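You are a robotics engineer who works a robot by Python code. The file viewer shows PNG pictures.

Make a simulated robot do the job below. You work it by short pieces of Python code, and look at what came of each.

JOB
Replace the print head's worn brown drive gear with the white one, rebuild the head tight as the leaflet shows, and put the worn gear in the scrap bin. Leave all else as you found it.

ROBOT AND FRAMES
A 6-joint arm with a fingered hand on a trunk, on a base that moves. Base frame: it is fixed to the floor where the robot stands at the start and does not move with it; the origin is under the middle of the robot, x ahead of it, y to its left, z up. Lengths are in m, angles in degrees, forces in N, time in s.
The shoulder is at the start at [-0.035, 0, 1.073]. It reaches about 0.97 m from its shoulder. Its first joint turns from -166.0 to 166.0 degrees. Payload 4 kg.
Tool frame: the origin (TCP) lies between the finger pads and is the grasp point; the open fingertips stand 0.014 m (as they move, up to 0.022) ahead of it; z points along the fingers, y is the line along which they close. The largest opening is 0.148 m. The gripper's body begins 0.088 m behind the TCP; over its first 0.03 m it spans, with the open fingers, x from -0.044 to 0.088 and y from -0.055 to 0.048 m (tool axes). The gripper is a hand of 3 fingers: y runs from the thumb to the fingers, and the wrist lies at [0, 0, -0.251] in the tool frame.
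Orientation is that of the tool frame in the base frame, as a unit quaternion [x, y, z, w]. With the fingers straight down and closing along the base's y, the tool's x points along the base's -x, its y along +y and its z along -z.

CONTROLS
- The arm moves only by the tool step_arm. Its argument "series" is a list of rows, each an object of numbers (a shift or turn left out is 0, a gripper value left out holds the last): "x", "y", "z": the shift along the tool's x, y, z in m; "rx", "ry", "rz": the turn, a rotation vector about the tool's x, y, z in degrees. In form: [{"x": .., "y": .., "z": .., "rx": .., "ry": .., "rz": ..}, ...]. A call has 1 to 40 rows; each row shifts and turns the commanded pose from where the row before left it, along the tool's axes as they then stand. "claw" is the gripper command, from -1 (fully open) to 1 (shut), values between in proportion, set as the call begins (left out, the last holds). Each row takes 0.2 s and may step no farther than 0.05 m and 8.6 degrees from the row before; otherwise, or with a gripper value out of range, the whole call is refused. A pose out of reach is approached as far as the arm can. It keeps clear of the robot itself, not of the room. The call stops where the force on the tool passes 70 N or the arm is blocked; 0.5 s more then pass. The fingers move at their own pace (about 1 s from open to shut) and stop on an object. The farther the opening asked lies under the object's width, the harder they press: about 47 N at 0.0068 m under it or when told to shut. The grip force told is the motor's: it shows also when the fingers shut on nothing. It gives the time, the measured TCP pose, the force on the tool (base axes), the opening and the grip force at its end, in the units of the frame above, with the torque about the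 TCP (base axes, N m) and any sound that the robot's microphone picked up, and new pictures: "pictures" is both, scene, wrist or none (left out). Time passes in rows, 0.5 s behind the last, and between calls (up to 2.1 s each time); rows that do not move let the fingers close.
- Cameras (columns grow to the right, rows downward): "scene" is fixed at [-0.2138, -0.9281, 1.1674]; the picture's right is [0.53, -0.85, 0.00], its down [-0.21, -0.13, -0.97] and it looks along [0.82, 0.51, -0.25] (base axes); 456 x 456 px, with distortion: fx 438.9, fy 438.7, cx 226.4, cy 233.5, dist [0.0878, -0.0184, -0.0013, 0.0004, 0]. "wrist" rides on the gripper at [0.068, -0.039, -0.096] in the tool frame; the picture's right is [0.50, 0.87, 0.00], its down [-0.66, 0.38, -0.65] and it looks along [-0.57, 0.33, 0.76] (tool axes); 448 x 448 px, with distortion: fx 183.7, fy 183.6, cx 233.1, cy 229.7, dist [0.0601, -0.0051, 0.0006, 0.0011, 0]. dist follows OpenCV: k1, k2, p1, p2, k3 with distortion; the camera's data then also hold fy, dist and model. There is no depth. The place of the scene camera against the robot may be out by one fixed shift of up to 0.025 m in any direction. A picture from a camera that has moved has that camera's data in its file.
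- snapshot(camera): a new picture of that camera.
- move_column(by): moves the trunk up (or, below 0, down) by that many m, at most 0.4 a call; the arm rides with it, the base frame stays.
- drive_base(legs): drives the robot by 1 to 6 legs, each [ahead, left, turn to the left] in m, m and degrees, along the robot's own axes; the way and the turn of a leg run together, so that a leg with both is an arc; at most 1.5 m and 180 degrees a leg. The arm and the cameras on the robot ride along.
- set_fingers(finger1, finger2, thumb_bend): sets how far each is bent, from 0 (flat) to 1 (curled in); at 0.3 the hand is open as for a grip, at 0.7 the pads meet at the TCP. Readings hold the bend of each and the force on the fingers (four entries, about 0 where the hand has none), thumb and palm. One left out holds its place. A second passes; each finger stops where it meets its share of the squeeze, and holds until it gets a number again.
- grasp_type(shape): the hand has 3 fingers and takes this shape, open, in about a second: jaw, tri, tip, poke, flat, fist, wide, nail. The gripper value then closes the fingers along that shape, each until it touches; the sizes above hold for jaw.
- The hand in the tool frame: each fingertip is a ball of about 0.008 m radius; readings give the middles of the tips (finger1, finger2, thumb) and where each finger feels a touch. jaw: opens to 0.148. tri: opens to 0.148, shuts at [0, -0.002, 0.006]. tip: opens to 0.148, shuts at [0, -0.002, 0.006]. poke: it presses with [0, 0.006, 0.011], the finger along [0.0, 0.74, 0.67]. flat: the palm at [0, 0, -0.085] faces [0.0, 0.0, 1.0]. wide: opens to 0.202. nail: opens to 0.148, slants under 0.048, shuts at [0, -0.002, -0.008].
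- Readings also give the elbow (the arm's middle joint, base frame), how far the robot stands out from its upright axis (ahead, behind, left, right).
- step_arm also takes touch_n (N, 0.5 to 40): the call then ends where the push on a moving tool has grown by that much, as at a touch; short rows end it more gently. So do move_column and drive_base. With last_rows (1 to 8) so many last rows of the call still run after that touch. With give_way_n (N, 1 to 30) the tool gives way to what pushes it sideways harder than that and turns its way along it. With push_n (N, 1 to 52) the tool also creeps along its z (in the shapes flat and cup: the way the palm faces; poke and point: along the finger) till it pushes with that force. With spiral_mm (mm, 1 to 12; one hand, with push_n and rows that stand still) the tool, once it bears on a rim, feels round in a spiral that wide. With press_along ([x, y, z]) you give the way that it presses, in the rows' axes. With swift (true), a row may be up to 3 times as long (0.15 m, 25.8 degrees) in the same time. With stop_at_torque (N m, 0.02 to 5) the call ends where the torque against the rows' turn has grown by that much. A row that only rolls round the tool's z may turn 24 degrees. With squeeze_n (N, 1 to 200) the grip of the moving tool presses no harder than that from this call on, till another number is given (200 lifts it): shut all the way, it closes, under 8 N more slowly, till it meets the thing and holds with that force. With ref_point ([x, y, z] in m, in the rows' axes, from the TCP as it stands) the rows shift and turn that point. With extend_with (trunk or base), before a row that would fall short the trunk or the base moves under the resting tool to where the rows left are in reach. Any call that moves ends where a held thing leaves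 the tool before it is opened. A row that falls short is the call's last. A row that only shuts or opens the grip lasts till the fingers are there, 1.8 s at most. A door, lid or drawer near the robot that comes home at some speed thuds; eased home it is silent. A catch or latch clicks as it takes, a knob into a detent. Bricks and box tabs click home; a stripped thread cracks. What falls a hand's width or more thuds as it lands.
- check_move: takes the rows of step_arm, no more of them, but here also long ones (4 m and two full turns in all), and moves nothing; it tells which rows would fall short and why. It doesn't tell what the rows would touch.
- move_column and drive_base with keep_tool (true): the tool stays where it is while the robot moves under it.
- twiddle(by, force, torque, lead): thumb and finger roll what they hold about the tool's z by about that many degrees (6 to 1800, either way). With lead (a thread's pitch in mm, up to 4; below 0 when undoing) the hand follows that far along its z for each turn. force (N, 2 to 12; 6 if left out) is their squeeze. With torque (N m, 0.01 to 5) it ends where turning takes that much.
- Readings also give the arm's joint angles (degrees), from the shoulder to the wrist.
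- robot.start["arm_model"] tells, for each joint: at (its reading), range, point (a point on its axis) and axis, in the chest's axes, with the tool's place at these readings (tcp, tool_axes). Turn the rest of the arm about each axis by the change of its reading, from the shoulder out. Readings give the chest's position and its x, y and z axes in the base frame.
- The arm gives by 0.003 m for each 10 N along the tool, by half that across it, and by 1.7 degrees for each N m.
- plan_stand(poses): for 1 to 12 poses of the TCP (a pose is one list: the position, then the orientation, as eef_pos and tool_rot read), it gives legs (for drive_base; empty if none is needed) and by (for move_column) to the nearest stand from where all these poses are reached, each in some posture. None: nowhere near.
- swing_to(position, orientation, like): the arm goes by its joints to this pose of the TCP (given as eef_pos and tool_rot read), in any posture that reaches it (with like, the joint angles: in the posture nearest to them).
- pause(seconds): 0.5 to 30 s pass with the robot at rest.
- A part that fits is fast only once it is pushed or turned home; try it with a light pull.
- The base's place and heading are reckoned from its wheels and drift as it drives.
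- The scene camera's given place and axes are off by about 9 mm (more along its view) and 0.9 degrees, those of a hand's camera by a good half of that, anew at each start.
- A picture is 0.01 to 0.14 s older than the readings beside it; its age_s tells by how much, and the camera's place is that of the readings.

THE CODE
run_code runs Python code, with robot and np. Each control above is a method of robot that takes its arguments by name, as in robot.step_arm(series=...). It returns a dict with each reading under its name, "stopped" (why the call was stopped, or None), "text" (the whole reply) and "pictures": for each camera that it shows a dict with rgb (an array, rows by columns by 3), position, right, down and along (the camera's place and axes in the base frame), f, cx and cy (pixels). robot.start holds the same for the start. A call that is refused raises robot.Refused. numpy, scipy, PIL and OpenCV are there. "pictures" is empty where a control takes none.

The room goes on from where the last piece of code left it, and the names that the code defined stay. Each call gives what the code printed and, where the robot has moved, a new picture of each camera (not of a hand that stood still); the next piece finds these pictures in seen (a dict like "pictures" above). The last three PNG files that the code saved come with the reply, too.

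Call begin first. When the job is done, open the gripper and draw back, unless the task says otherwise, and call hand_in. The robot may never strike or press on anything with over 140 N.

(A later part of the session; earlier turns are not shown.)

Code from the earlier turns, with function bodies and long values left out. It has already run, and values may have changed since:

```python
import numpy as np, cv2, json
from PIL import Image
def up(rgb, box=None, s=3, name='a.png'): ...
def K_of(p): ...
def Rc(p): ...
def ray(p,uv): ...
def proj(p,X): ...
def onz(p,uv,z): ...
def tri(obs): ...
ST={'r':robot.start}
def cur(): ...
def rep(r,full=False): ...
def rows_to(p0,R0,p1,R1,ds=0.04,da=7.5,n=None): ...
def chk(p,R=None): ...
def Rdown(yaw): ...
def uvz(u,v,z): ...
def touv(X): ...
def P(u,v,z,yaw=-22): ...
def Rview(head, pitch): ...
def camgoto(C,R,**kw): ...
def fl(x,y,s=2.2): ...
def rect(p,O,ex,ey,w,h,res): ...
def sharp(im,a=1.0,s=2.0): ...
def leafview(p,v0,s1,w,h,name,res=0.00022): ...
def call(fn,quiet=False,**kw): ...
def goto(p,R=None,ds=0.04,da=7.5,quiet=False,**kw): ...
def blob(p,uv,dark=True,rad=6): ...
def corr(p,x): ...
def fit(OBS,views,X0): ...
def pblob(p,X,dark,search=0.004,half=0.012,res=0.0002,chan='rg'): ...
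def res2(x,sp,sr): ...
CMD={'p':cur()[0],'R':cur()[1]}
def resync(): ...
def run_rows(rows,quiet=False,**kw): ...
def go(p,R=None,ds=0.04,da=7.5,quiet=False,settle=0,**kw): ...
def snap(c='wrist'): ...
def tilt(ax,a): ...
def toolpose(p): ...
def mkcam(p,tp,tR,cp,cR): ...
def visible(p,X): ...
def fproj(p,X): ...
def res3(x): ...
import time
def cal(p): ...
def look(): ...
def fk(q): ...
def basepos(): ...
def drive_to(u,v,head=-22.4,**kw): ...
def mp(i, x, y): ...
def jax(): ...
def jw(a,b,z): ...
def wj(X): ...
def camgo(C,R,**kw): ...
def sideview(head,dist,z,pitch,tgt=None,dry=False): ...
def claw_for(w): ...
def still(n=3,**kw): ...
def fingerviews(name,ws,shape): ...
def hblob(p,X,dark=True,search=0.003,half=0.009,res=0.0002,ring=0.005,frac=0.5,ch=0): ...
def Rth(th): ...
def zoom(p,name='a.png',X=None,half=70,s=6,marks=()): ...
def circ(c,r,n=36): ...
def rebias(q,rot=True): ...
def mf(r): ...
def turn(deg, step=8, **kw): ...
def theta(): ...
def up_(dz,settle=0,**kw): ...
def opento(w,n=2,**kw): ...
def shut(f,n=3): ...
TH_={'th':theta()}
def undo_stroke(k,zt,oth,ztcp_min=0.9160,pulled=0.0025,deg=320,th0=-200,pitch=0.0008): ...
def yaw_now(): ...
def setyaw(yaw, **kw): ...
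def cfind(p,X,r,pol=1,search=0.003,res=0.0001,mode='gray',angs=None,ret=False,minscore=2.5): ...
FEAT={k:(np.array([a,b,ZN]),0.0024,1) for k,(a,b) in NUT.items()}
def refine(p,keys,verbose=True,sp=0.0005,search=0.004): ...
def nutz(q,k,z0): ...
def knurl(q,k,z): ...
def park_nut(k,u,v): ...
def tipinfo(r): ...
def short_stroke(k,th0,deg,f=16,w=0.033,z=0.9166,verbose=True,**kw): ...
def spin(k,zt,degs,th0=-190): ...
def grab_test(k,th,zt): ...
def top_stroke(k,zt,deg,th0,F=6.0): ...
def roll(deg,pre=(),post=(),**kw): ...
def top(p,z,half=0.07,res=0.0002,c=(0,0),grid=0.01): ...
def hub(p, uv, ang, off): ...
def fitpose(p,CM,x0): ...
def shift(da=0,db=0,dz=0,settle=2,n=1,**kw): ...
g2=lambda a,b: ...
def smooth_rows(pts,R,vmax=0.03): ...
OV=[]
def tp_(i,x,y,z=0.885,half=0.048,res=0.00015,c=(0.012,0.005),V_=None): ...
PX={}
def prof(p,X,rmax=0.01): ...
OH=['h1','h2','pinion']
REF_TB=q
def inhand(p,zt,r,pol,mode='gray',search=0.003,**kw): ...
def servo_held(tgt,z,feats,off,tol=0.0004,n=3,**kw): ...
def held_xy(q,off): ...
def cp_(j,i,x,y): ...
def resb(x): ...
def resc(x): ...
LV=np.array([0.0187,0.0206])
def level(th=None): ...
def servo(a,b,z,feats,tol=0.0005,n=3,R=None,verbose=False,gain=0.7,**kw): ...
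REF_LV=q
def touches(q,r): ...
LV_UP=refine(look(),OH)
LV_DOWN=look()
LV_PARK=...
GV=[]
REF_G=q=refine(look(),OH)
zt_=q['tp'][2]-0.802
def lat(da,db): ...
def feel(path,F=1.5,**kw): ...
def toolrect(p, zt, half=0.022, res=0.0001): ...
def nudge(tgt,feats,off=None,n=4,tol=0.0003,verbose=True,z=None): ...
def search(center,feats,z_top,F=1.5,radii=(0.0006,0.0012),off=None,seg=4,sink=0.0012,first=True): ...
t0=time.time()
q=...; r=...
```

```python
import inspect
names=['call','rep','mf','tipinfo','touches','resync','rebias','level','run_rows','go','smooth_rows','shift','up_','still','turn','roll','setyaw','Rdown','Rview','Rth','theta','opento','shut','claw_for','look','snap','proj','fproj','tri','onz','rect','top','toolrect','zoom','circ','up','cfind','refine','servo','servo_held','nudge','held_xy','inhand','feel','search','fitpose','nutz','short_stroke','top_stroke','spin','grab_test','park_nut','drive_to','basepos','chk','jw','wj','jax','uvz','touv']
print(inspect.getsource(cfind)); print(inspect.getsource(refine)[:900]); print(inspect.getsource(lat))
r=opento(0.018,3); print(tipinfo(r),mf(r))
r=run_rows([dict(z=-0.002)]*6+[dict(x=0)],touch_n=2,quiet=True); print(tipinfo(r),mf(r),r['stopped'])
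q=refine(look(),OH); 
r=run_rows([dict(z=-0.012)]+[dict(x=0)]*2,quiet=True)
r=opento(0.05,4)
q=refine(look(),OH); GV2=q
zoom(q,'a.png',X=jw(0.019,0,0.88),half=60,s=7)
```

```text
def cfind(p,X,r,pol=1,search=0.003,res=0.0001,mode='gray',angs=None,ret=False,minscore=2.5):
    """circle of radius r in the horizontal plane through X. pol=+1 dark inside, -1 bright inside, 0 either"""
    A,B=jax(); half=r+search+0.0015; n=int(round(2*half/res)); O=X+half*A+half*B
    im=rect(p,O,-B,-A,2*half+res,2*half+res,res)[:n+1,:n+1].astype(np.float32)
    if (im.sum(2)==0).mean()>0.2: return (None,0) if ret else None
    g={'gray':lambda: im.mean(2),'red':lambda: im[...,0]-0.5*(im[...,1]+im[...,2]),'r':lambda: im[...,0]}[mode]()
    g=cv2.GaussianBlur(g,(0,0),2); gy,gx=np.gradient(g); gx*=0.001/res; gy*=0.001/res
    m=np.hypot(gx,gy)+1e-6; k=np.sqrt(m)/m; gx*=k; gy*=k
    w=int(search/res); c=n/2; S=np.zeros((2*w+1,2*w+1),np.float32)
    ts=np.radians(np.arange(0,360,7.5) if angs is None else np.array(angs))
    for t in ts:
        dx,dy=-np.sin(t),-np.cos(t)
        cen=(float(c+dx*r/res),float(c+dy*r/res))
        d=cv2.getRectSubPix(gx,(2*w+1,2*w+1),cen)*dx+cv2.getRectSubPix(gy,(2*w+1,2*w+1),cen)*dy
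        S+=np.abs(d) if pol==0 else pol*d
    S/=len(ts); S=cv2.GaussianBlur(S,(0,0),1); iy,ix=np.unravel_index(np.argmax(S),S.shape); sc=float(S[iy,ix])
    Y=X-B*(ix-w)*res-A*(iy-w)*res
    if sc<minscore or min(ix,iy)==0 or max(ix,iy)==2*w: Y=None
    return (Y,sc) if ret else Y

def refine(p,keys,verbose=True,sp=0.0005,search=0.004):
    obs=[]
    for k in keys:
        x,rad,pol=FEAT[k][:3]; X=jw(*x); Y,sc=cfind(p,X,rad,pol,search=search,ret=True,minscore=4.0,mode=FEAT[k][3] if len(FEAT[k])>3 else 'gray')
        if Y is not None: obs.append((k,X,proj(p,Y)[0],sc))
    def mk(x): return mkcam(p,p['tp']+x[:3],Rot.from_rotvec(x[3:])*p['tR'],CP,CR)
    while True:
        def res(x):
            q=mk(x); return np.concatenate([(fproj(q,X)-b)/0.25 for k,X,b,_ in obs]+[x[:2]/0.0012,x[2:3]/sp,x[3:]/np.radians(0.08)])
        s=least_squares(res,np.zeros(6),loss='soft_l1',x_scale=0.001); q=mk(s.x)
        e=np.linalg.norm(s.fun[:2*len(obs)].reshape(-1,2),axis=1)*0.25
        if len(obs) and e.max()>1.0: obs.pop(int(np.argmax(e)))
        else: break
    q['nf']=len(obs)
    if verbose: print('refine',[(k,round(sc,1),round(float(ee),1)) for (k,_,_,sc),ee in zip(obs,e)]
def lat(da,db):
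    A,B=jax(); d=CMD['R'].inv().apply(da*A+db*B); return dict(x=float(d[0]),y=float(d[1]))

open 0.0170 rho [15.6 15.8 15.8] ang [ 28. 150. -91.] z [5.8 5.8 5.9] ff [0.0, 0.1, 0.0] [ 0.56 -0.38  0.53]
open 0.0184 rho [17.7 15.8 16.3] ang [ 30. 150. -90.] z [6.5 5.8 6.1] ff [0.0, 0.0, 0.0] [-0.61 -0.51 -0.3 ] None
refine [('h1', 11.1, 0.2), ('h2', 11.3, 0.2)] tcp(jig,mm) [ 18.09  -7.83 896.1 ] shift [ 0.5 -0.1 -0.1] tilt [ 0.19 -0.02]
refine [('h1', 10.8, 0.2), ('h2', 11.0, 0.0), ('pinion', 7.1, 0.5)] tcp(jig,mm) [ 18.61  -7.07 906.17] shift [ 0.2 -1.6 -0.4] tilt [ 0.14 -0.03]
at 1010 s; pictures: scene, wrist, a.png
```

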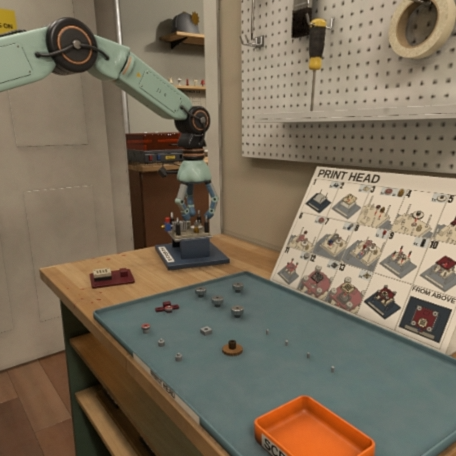

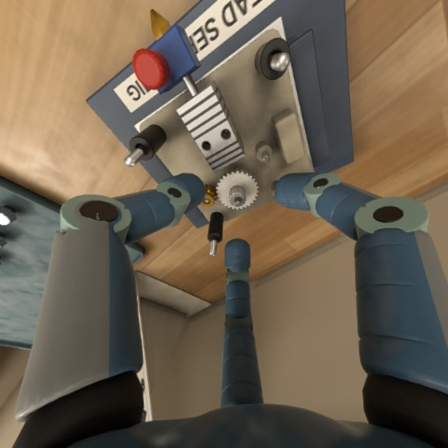

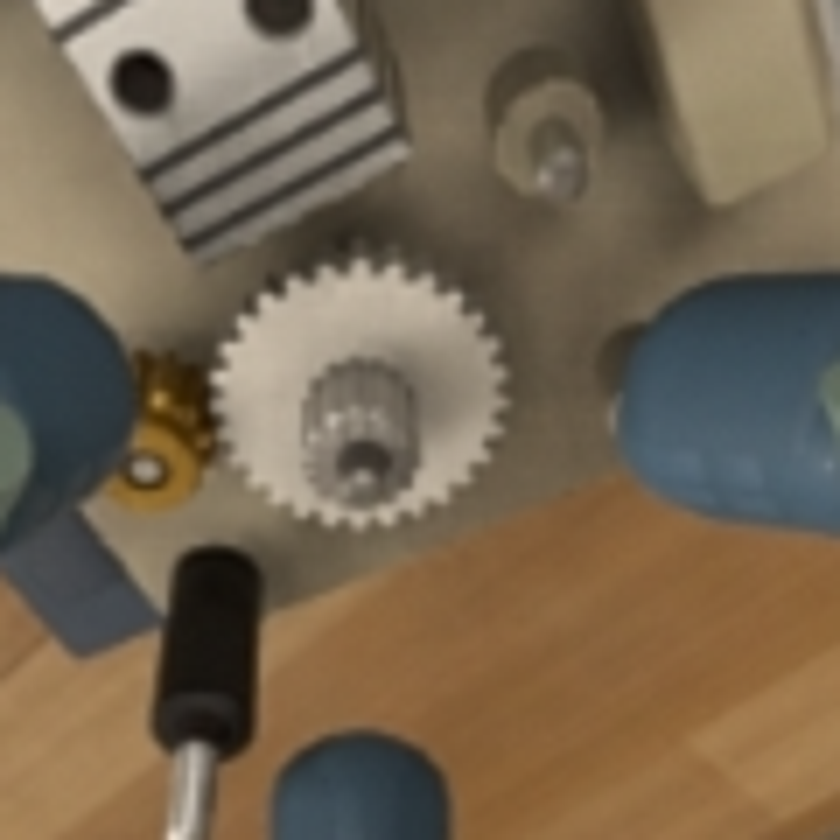

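```python
print(type(GV), len(GV))
items=GV.items() if isinstance(GV,dict) else enumerate(GV)
for k,p in items:
    x=p['tR'].apply([-np.cos(np.radians(30)),0.5,0]); A,B=jax()
    print(k,(wj(p['tp'])*1000).round(1),np.degrees(np.arctan2(x@B,x@A)).round(1))
print((wj(REF_G['tp'])*1000).round(1),(wj(REF_LV['tp'])*1000).round(1),(wj(REF_TB['tp'])*1000).round(1),(wj(LV_UP['tp'])*1000).round(1))
print(touv(LV_DOWN['tp']),touv(LV_PARK['tp']))
```

```text
<class 'list'> 2
0 [ 21.5  -6.5 925.5] 89.9
1 [ 18.6  -7.3 923.9] -28.2
[ 19.1  -8.2 883.5] [ 18.6  20.5 890.1] [ 20.3  -7.5 889.1] [ 18.1  21.1 915.6]
[ 0.5489 -0.1859  0.8043] [ 0.5484 -0.1837  0.8297]
at 1010 s; pictures: none, as the robot has not moved
```

```python
rebias(q,rot=False)
q1=servo(0.0186,-0.0073,0.9239,OH,n=3,tol=0.0004)
ims=[zoom(GV[1],None,X=jw(0.019,-0.008,0.874),half=40,s=7),zoom(q1,None,X=jw(0.019,-0.008,0.874),half=40,s=7)]
r=roll(90-TH_['th'],quiet=True,post=[dict(x=0)]*2)
q0=servo(0.0215,-0.0065,0.9255,OH,n=3,tol=0.0004)
ims2=[zoom(GV[0],None,X=jw(0.019,-0.008,0.874),half=40,s=7),zoom(q0,None,X=jw(0.019,-0.008,0.874),half=40,s=7)]
Image.fromarray(np.vstack([np.hstack(ims),np.hstack(ims2)])).save('a.png')
GVW=[q0,q1]
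```

```text
servo err mm [ 0.25 -0.13  1.18] tilt [ 0.1  -0.02] nf 3 
servo err mm [-0.19 -0.51 -0.53] tilt [-0.11  0.34] nf 1
at 1015 s; pictures: scene, wrist, a.png
```

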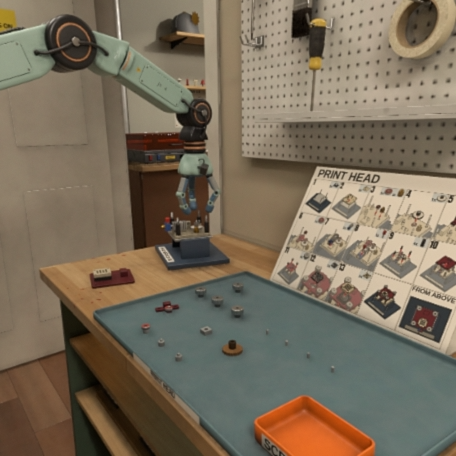

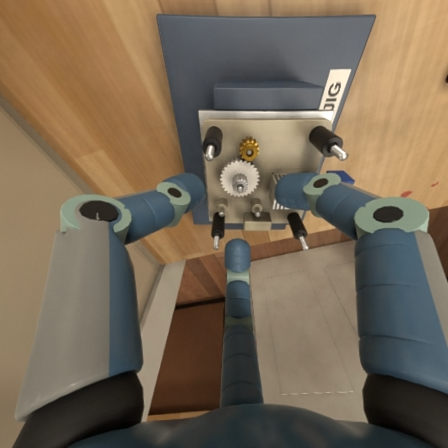

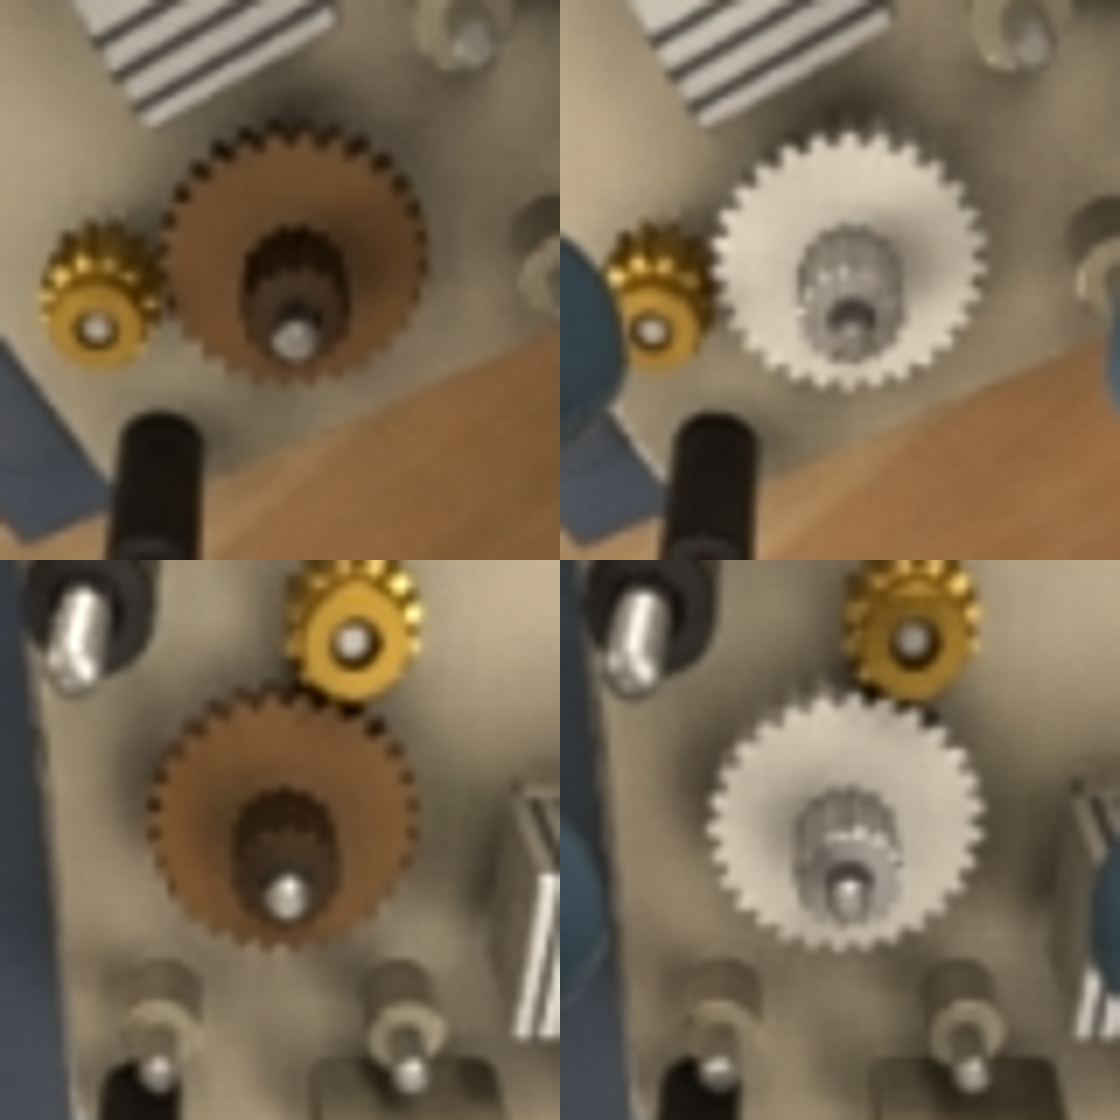

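```python
r=roll(-30-TH_['th'],quiet=True,pre=[dict(z=-0.02)])
ims=[zoom(p,None,half=45,s=6) for p in (REF_LV,LV_UP,LV_DOWN,LV_PARK)]
Image.fromarray(np.vstack([np.hstack(ims[:2]),np.hstack(ims[2:])])).save('a.png')
print(len(OV),[( (wj(p['tp'])*1000).round(1)) for p in (OV.values() if isinstance(OV,dict) else OV)])
print({k:(np.array(v)*1000).round(2) for k,v in PX.items()})
ims=[top(p,0.8745,half=0.03,res=0.0001,c=(0.018,0.015),grid=0.01) for p in list(OV.values() if isinstance(OV,dict) else OV)[:4]]
while len(ims)<4: ims.append(ims[0]*0)
Image.fromarray(np.vstack([np.hstack(ims[:2]),np.hstack(ims[2:])])).save('b.png')
```

```text
4 [array([  8.7,  -0.2, 936. ]), array([ 10.9,   1.3, 934.9]), array([ 10.1,   1. , 935.2]), array([ 11.3,  -0.4, 935.5])]
{'topB': array([ 19.38,  -7.46, 886.17]), 'idl': array([ 19.38,   7.49, 879.6 ]), 'h1': array([-24.66,   6.84, 886.02]), 'h2': array([-24.69,  -6.09, 886.08]), 'pin': array([ 12.87, -31.57, 873.11]), 'lp1': array([ 35.45,  21.94, 878.97]), 'lp2': array([  1.51,  22.09, 879.05]), 'blkFL': array([ 10.9 ,  27.29, 885.19]), 'blkBR': array([ 25.85,  17.54, 885.  ]), 'levFR': array([ -5.03,  15.07, 873.83]), 'levBL': array([ 42.68,  28.19, 875.35]), 'gear': array([ 20.2 ,  -7.49, 865.55]), 'crmFR': array([-13.28,  33.7 , 874.99]), 'crmBL': array([ 13.62,  45.15, 875.01]), 'hotBR': array([ -8.97, -10.8 , 885.93]), 'hotBL': array([ -8.95,  11.1 , 886.26]), 'gp': array([ 19.22,  -7.98, 885.97]), 'pinion': array([ 12.43, -31.58, 873.82])}
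at 1017 s; pictures: scene, wrist, a.png, b.png
```

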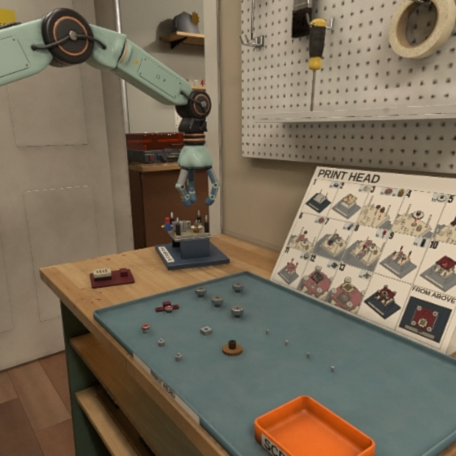

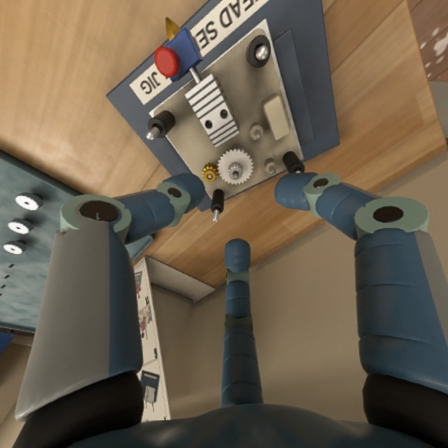

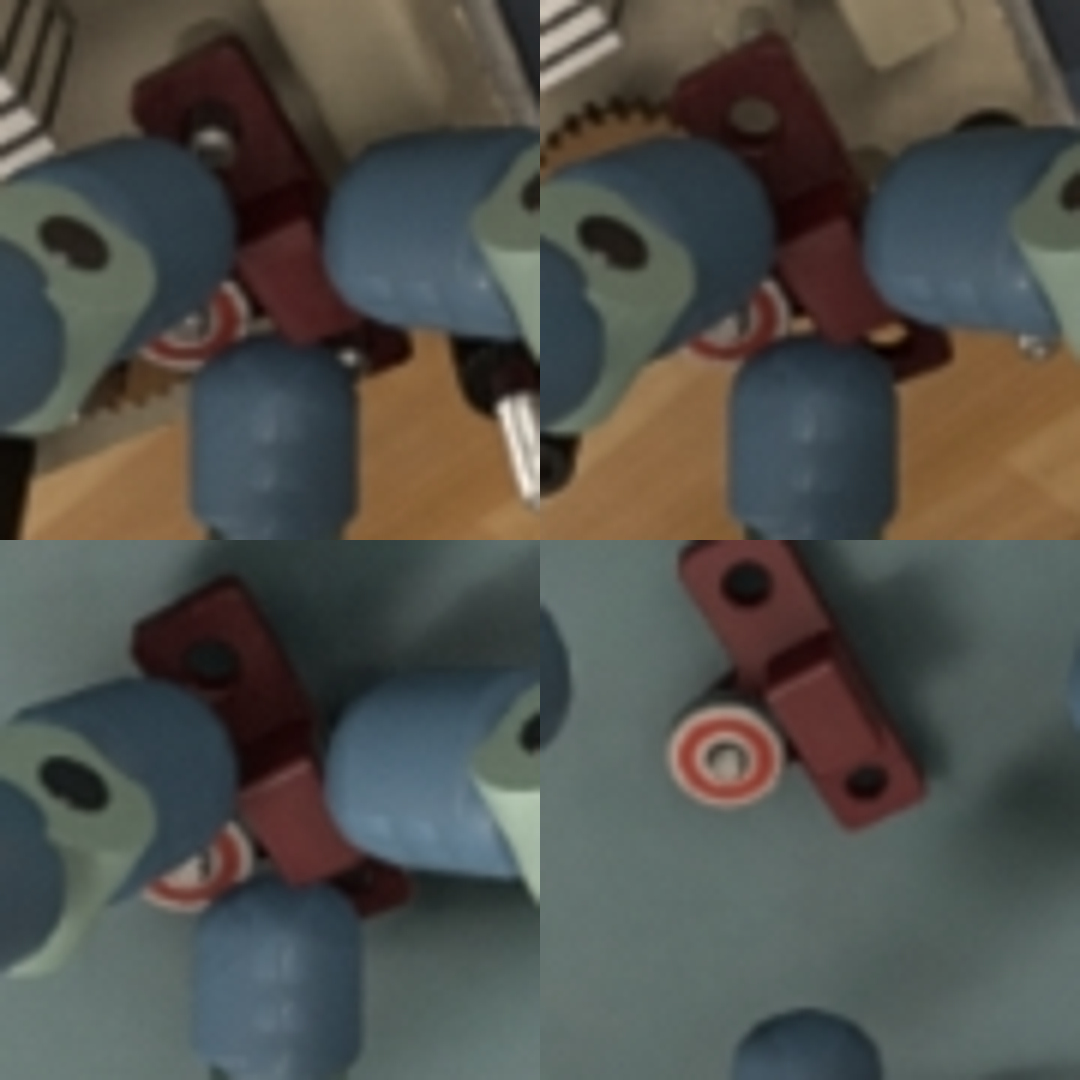

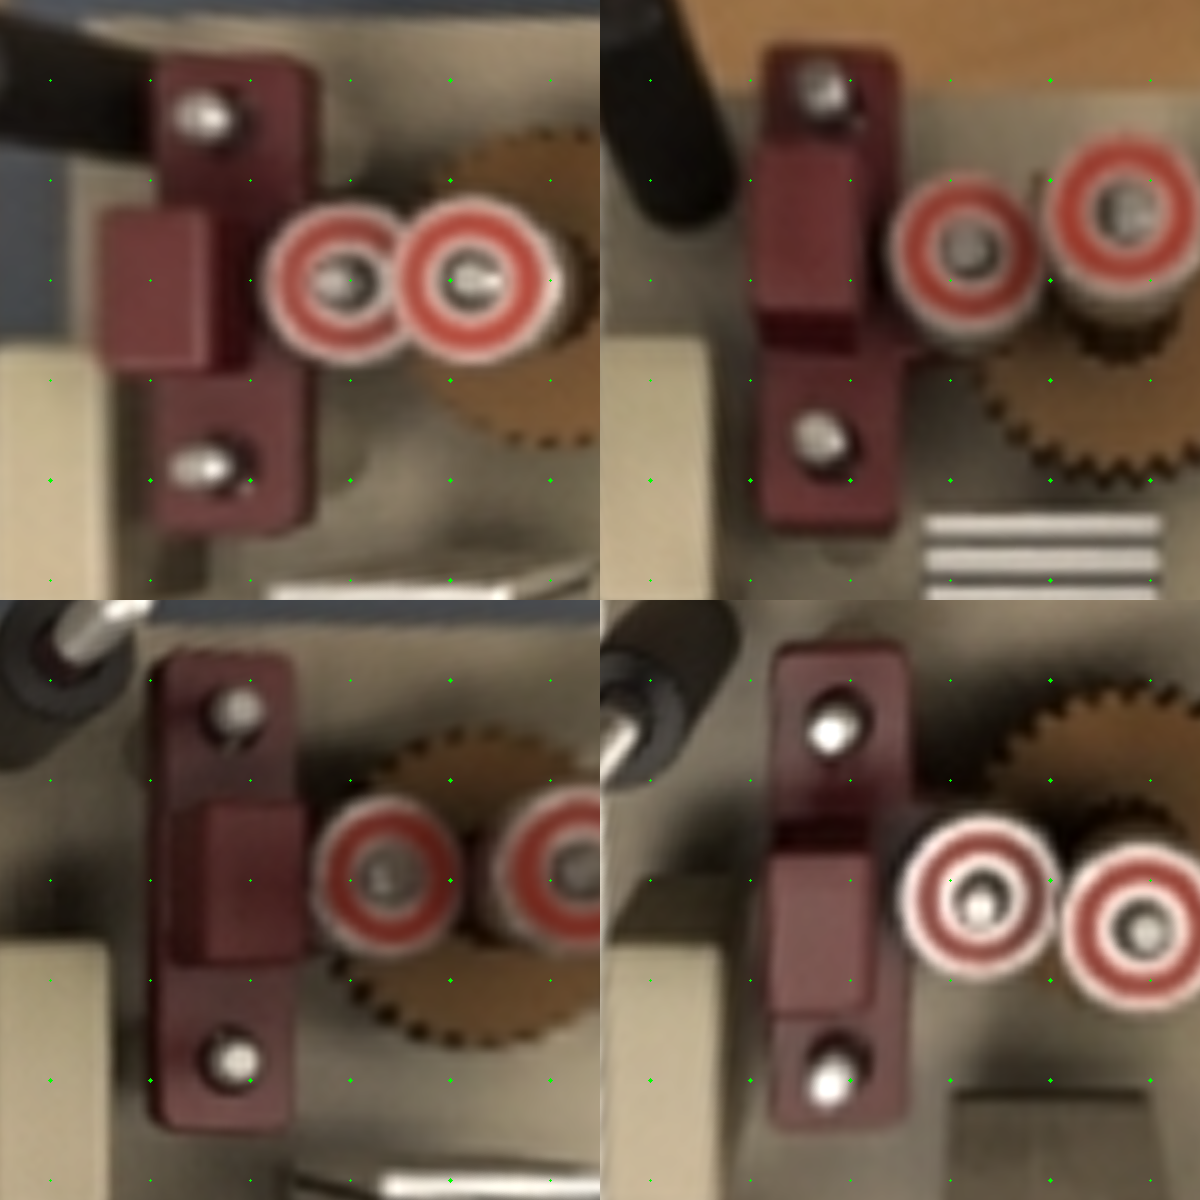

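```python
r=go(jw(0.0187,0.0,0.955),Rth(-30),quiet=True)
r=run_rows(smooth_rows([CMD['p'],uvz(0.5489,-0.1859,0.955),uvz(0.5489,-0.1859,0.83)],CMD['R'],vmax=0.04)+[dict(x=0)]*2,claw=claw_for(0.05),quiet=True)
q=look(); print(touv(q['tp']))
dl=LV_DOWN['tp']-REF_LV['tp']; 
def levpts(p):
    out={}
    for k,x,zz,rad,pol,mode in (('lp1',PX['lp1'],0.8745,0.003,1,'gray'),('lp2',PX['lp2'],0.8745,0.003,1,'gray'),('idl',PX['idl'],0.8796,0.0063,-1,'red')):
        X=jw(x[0],x[1],zz)+dl; Y,sc=cfind(p,X,rad,pol,search=0.004,mode=mode,ret=True); out[k]=Y
        print(k,None if Y is None else (wj(Y-dl)*1000).round(2),round(sc,1))
    return out
print('old park'); levpts(LV_PARK); print('now'); LPn=levpts(q)
c=wj(jw(*LV,0)+dl)
Image.fromarray(np.hstack([top(LV_PARK,0.8745+dl[2],half=0.03,res=0.0001,c=c[:2],grid=0),top(q,0.8745+dl[2],half=0.03,res=0.0001,c=c[:2],grid=0)])).save('a.png')
```

```text
[ 0.5482 -0.186   0.8312]
old park
lp1 [ 35.85  22.24 874.5 ] 4.9
lp2 [  1.61  22.09 874.5 ] 5.8
idl [ 19.78   8.29 879.6 ] 5.4
now
lp1 [ 35.75  22.64 874.5 ] 5.0
lp2 [  1.51  22.29 874.5 ] 5.8
idl [ 19.78   8.59 879.6 ] 5.6
at 1022 s; pictures: scene, wrist, a.png
```

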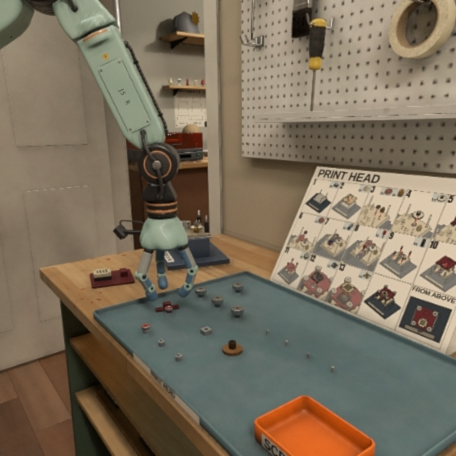

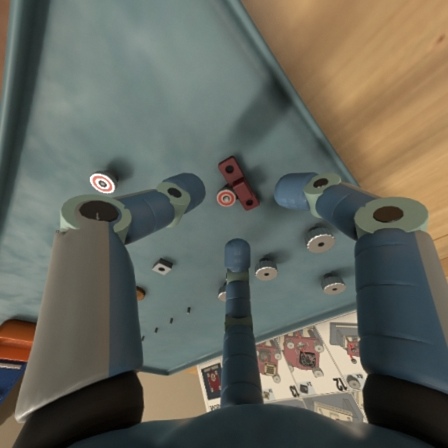

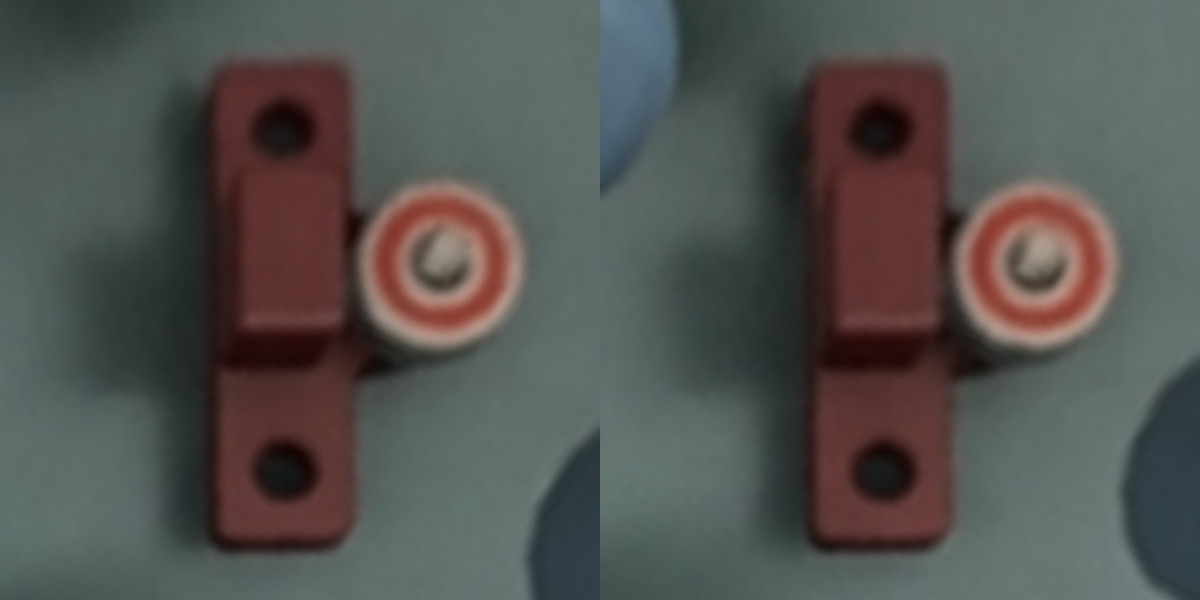

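```python
FEAT['L1']=(wj(LPn['lp1']),0.003,1); FEAT['L2']=(wj(LPn['lp2']),0.003,1); FEAT['Li']=(wj(LPn['idl']),0.0063,-1,'red')
LF=['L1','L2','Li']
mid=(wj(LPn['lp1'])+wj(LPn['lp2']))/2; mid0=(PX['lp1']+PX['lp2'])/2
tg=mid[:2]+(np.array([0.0186,0.0205])-mid0[:2]); print(tg*1000)
rebias(q,rot=False)
opento(0.024,3)
q=servo(tg[0],tg[1],0.815,LF,n=3,tol=0.0004)
q=servo(tg[0],tg[1],0.8043,LF,n=2,tol=0.0004,touch_n=2)
print(mf(ST['r']),tipinfo(ST['r']))
ims=[zoom(LV_DOWN,None,half=45,s=6),zoom(q,None,half=45,s=6)]
Image.fromarray(np.hstack(ims)).save('a.png')
```

```text
[-133.6825 -349.3301]
servo err mm [ 0.13 -0.86  0.13] tilt [-0.02  0.07] nf 0 
servo err mm [-0.04  0.48  0.8 ] tilt [0.02 0.01] nf 1 
[-0.15  0.12 -0.05] open 0.0241 rho [19.2 19.1 19.5] ang [ 30. 149. -88.] z [6.4 5.5 6.2] ff [0.1, 0.0, 0.0]
at 1027 s; pictures: scene, wrist, a.png
```

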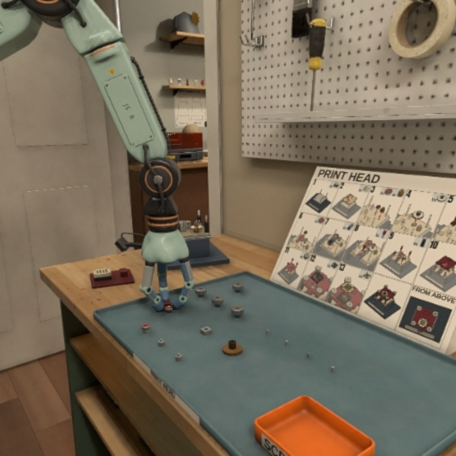

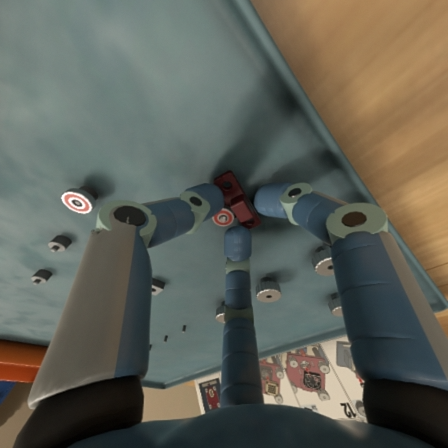

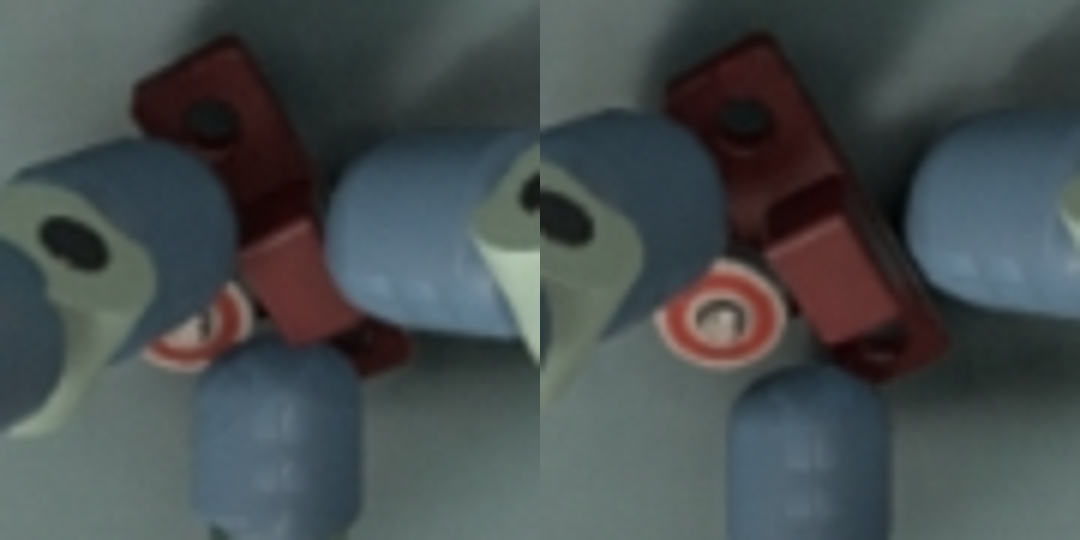

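```python
r=shift(0,-0.0003,-0.0007,settle=2); print(r['eef_pos'],mf(r))
r=shut(2.5,5); print(tipinfo(r),mf(r)); p0=look()
r=run_rows([dict(z=-0.002)]*4+[dict(z=-0.005)]*2+[dict(x=0)]*2,quiet=True); print(tipinfo(r),mf(r),r['stopped']); p1=look(); LV_H=p1
ims=[zoom(p,None,half=45,s=6) for p in (REF_LV,LV_UP,p0,p1)]
Image.fromarray(np.vstack([np.hstack(ims[:2]),np.hstack(ims[2:])])).save('a.png')
```

```text
[0.4358, -0.3807, 0.8034] [-0.14  0.16  1.42]
open 0.0115 rho [14.1 12.  15.2] ang [ 35. 150. -88.] z [6.4 6.3 5.7] ff [3.6, 2.3, 4.0] [-0.11  0.17  1.43]
open 0.0107 rho [14.6 12.  15.2] ang [ 29. 150. -88.] z [7.  6.3 5.7] ff [3.5, 1.5, 3.5] [-0.53 -0.19  0.23] None
at 1031 s; pictures: scene, wrist, a.png
```

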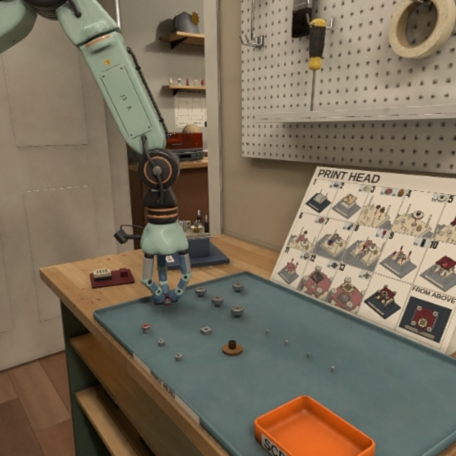

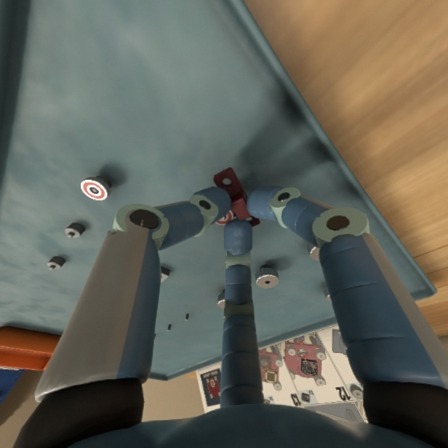

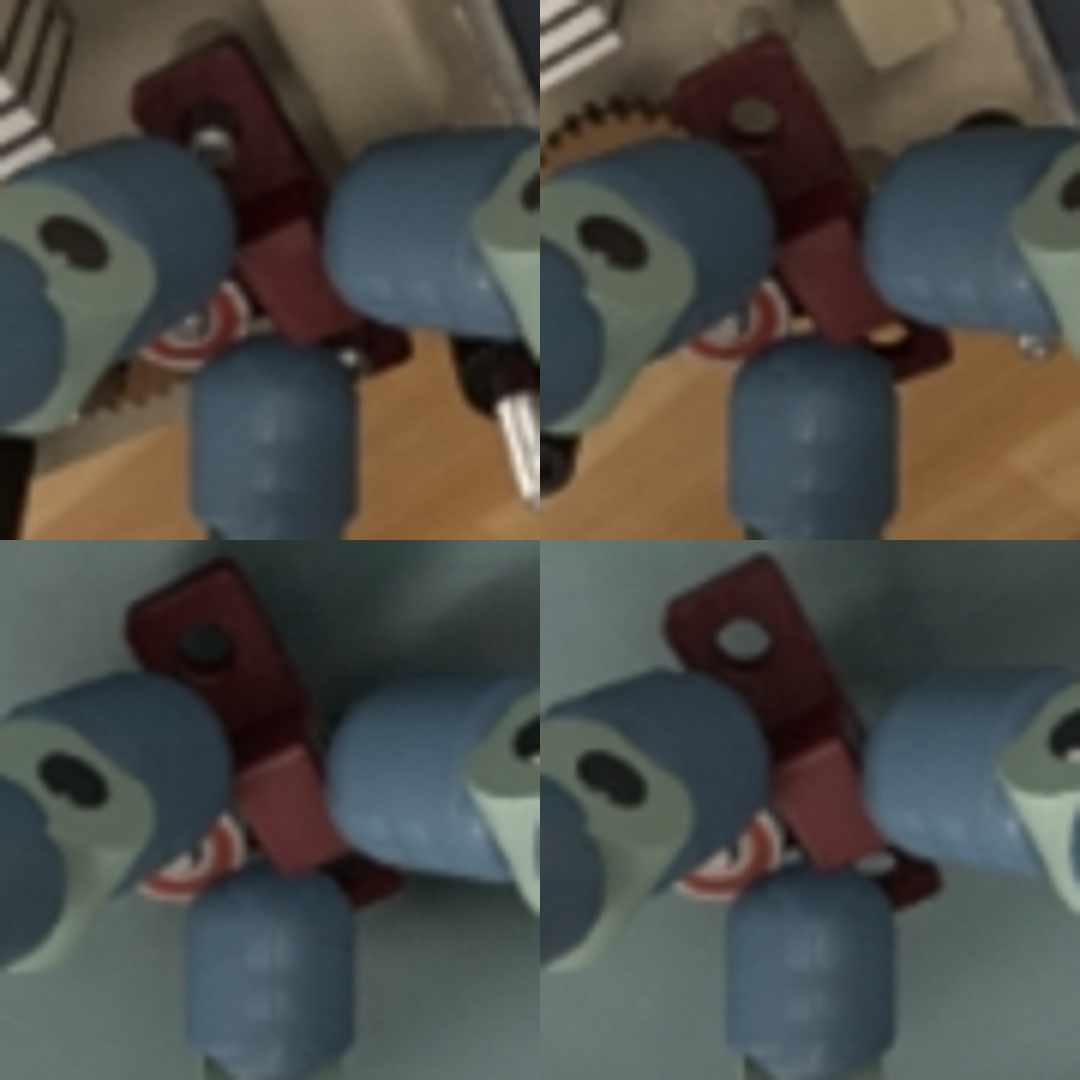

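```python
print(touv(p0['tp']),touv(LV_DOWN['tp']))
def lev_in(p,zt):
    out={}
    for k,zz,rad,pol,mode,angs in (('lp2',zt,0.003,1,'red',None),('lp1',zt,0.003,1,'red',None),('idl',zt-0.0051,0.0063,-1,'red',None)):
        d=PX[k][:2]-np.array([0.0186,0.0205]); A,B=jax(); X=p['tp']+p['tR'].apply([0,0,zz])+d[0]*A+d[1]*B
        Y,sc=cfind(p,X,rad,pol,search=0.003,mode=mode,ret=True,minscore=1.0); out[k]=Y
        print(k,None if Y is None else ((wj(Y)-wj(p['tp']))*1000).round(2),round(sc,1))
    return out
lev_in(LV_UP,0.0156); lev_in(LV_H,0.0148)
def ttop(p,zt,half=0.028,res=0.0001):
    c=wj(p['tp']); return top(p,p['tp'][2]-zt,half=half,res=res,c=c[:2],grid=0)
a_=ttop(LV_UP,0.0156); b_=ttop(LV_H,0.0148)
for im in (a_,b_):
    for i in range(-2,3):
        for j in range(-2,3): cv2.circle(im,(280+100*i,280+100*j),2,(0,255,0),-1)
Image.fromarray(np.clip(np.hstack([a_,b_]).astype(float)*1.5,0,255).astype(np.uint8)).save('a.png')
```

```text
[ 0.5488 -0.1856  0.8037] [ 0.5489 -0.1859  0.8043]
lp2 [-18.02   2.48 -15.6 ] 1.9
lp1 None 1.4
idl [  0.66 -12.12 -10.5 ] 1.8
lp2 None 3.3
lp1 None 1.6
idl [ -0.54 -11.71  -9.7 ] 2.3
at 1031 s; pictures: a.png
```

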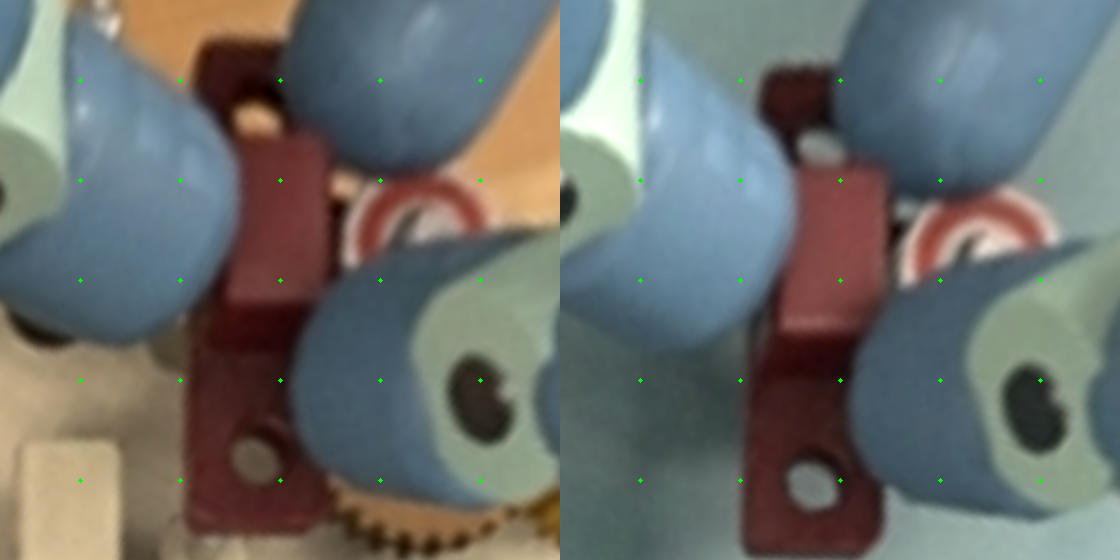

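```python
r=run_rows(smooth_rows([CMD['p'],CMD['p']*[1,1,0]+[0,0,0.945],jw(0.0212,0.0204,0.945),jw(0.0212,0.0204,0.925)],CMD['R'],vmax=0.03)+[dict(x=0)]*2,quiet=True)
print(tipinfo(r))
TH_['th']=-28.7
q=servo(0.0212,0.0204,0.915,OH,n=2,tol=0.0004)
q=servo(0.0212,0.0204,0.9015,OH,n=2,tol=0.0004,touch_n=1.5)
def thq(p):
    x=p['tR'].apply([-np.cos(np.radians(30)),0.5,0]); A,B=jax(); return float(np.degrees(np.arctan2(x@B,x@A)))
print(thq(q),thq(REF_LV),thq(LV_UP),thq(LV_H),(wj(q['tp'])*1000).round(2))
def jtop(p,z,c=(0.0185,0.020),half=0.028,marks=()):
    im=top(p,z,half=half,res=0.0001,c=c,grid=0)
    for (a,b,rr) in marks: cv2.circle(im,(int(round((c[1]+half-b)*1e4)),int(round((c[0]+half-a)*1e4))),int(rr*1e4),(0,255,0),1)
    return np.clip(im.astype(float)*1.4,0,255).astype(np.uint8)
mk_=[(PX['lp1'][0],PX['lp1'][1],0.003),(PX['lp2'][0],PX['lp2'][1],0.003)]
Image.fromarray(np.hstack([jtop(REF_LV,0.8745,marks=mk_),jtop(q,q['tp'][2]-0.0148,marks=mk_)])).save('a.png')
```

```text
open 0.0115 rho [14.6 12.  15.2] ang [ 29. 150. -88.] z [7.  6.3 5.7] ff [3.4, 1.5, 3.6]
servo err mm [ 0.33 -0.29 -0.83] tilt [-0.24  0.03] nf 2 
servo err mm [ 0.35 -0.1  -0.31] tilt [-0.19  0.02] nf 2 
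-28.98344075832574 -29.59206012164312 -29.597513182049 -29.75400399205543 [ 21.55  20.3  901.19]
at 1040 s; pictures: scene, wrist, a.png
```

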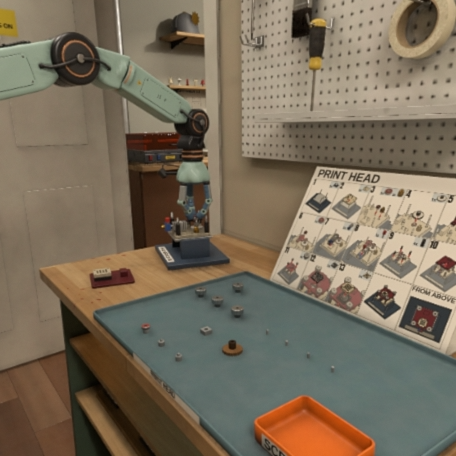

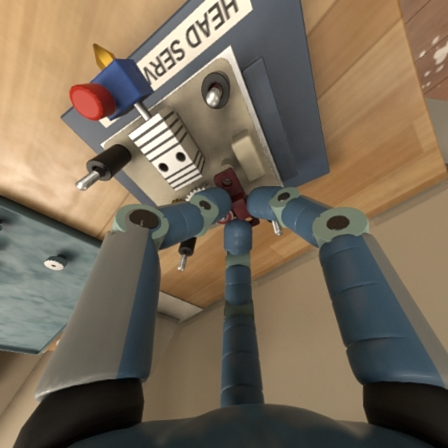

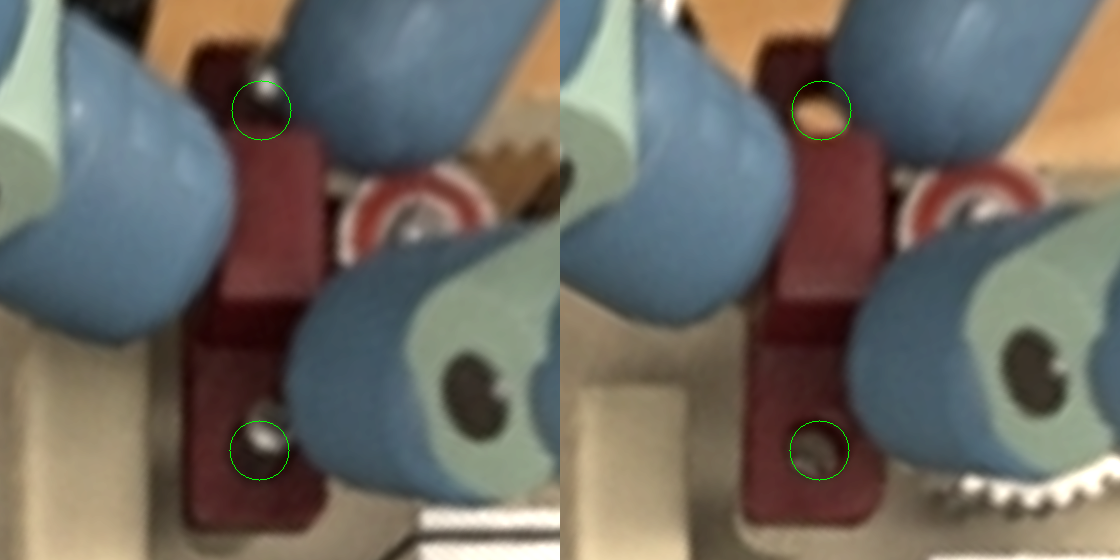

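```python
r=turn(0.9,quiet=True); TH_['th']+=0.9
r=shift(-0.0003,0,0,settle=2)
q=refine(look(),OH); print(thq(q))
r=run_rows([dict(z=0.001)]*7+[dict(x=0)],touch_n=1.5,quiet=True); print(r['stopped'],mf(r),tipinfo(r))
q=refine(look(),OH)
Image.fromarray(np.hstack([jtop(REF_LV,0.8745,marks=mk_),jtop(q,q['tp'][2]-0.0148,marks=mk_)])).save('a.png')
```

```text
refine [('h1', 11.9, 0.1), ('h2', 12.1, 0.1)] tcp(jig,mm) [ 21.66  20.25 900.74] shift [-0.  -1.3  0.1] tilt [-0.34  0.08]
-27.862815803433463
None [ 0.73 -0.56  0.  ] open 0.0114 rho [13.6 11.7 13.1] ang [ 27. 149. -91.] z [6.2 5.4 5.2] ff [2.6, 1.4, 1.9]
refine [('h1', 12.0, 0.2), ('h2', 12.3, 0.2)] tcp(jig,mm) [ 20.81  20.13 894.79] shift [-0.8 -0.4 -0.1] tilt [-0.33  0.06]
at 1043 s; pictures: scene, wrist, a.png
```

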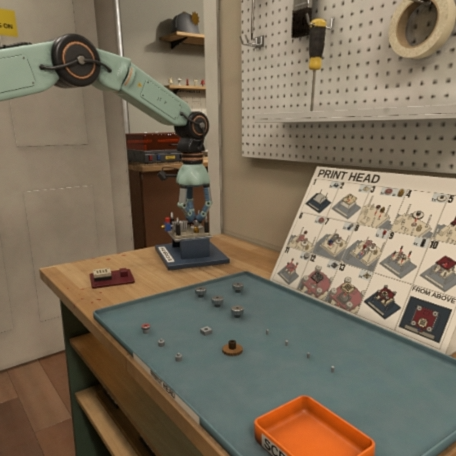

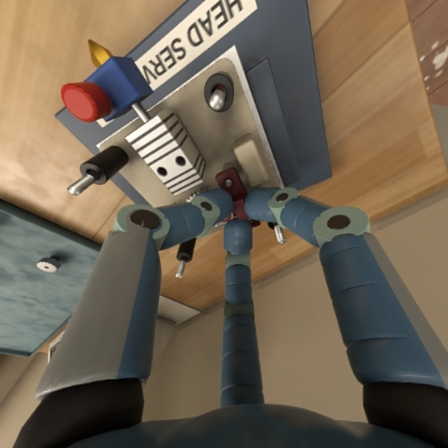

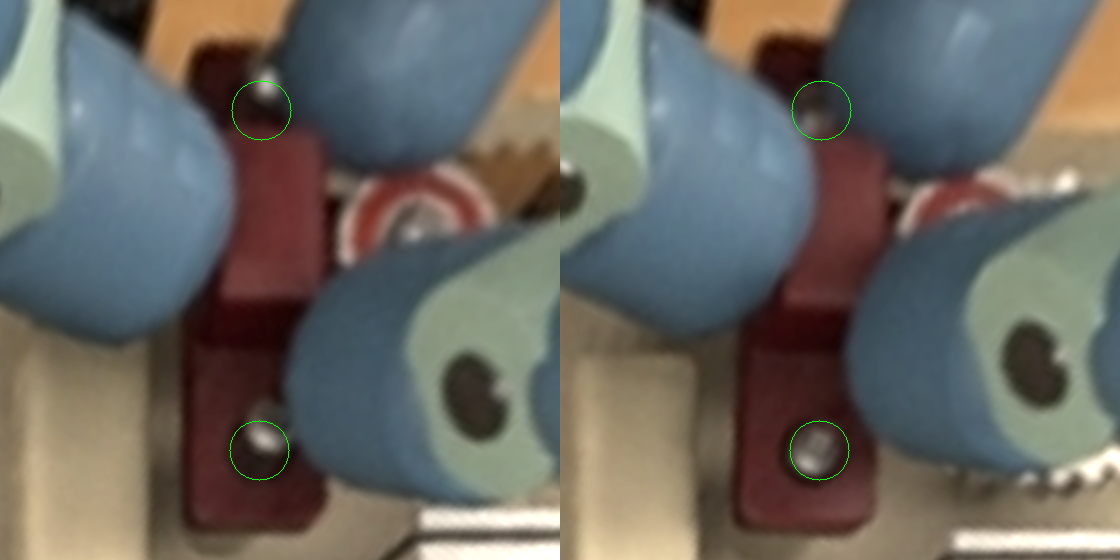

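```python
r=run_rows([dict(z=0.0008)]*8+[dict(x=0)],touch_n=1.5,quiet=True); print(r['stopped'],mf(r),tipinfo(r))
q=refine(look(),OH); print(touches(q,r))
Image.fromarray(np.hstack([jtop(REF_LV,0.8745,marks=mk_),jtop(q,0.8745,marks=mk_)])).save('a.png')
```

```text
stopped in row 7: the force on the tool changed by as much as was asked; the commanded pose now lies on the row's line, as far along as the tool got [0.36 0.04 0.1 ] open 0.0112 rho [14.4 11.3 13.1] ang [ 28. 158. -91.] z [6.2 5.4 5.2] ff [2.6, 1.5, 2.8]
refine [('h1', 11.7, 0.2), ('h2', 11.8, 0.3)] tcp(jig,mm) [ 20.34  20.77 891.36] shift [ 0.1  0.2 -0.1] tilt [-0.31  0.09]
[array([ 19.6,  29.8, 885.9]), array([ 25.5,  19.1, 887.1]), array([ 10.3,  17.5, 884.3])]
at 1045 s; pictures: scene, wrist, a.png
```

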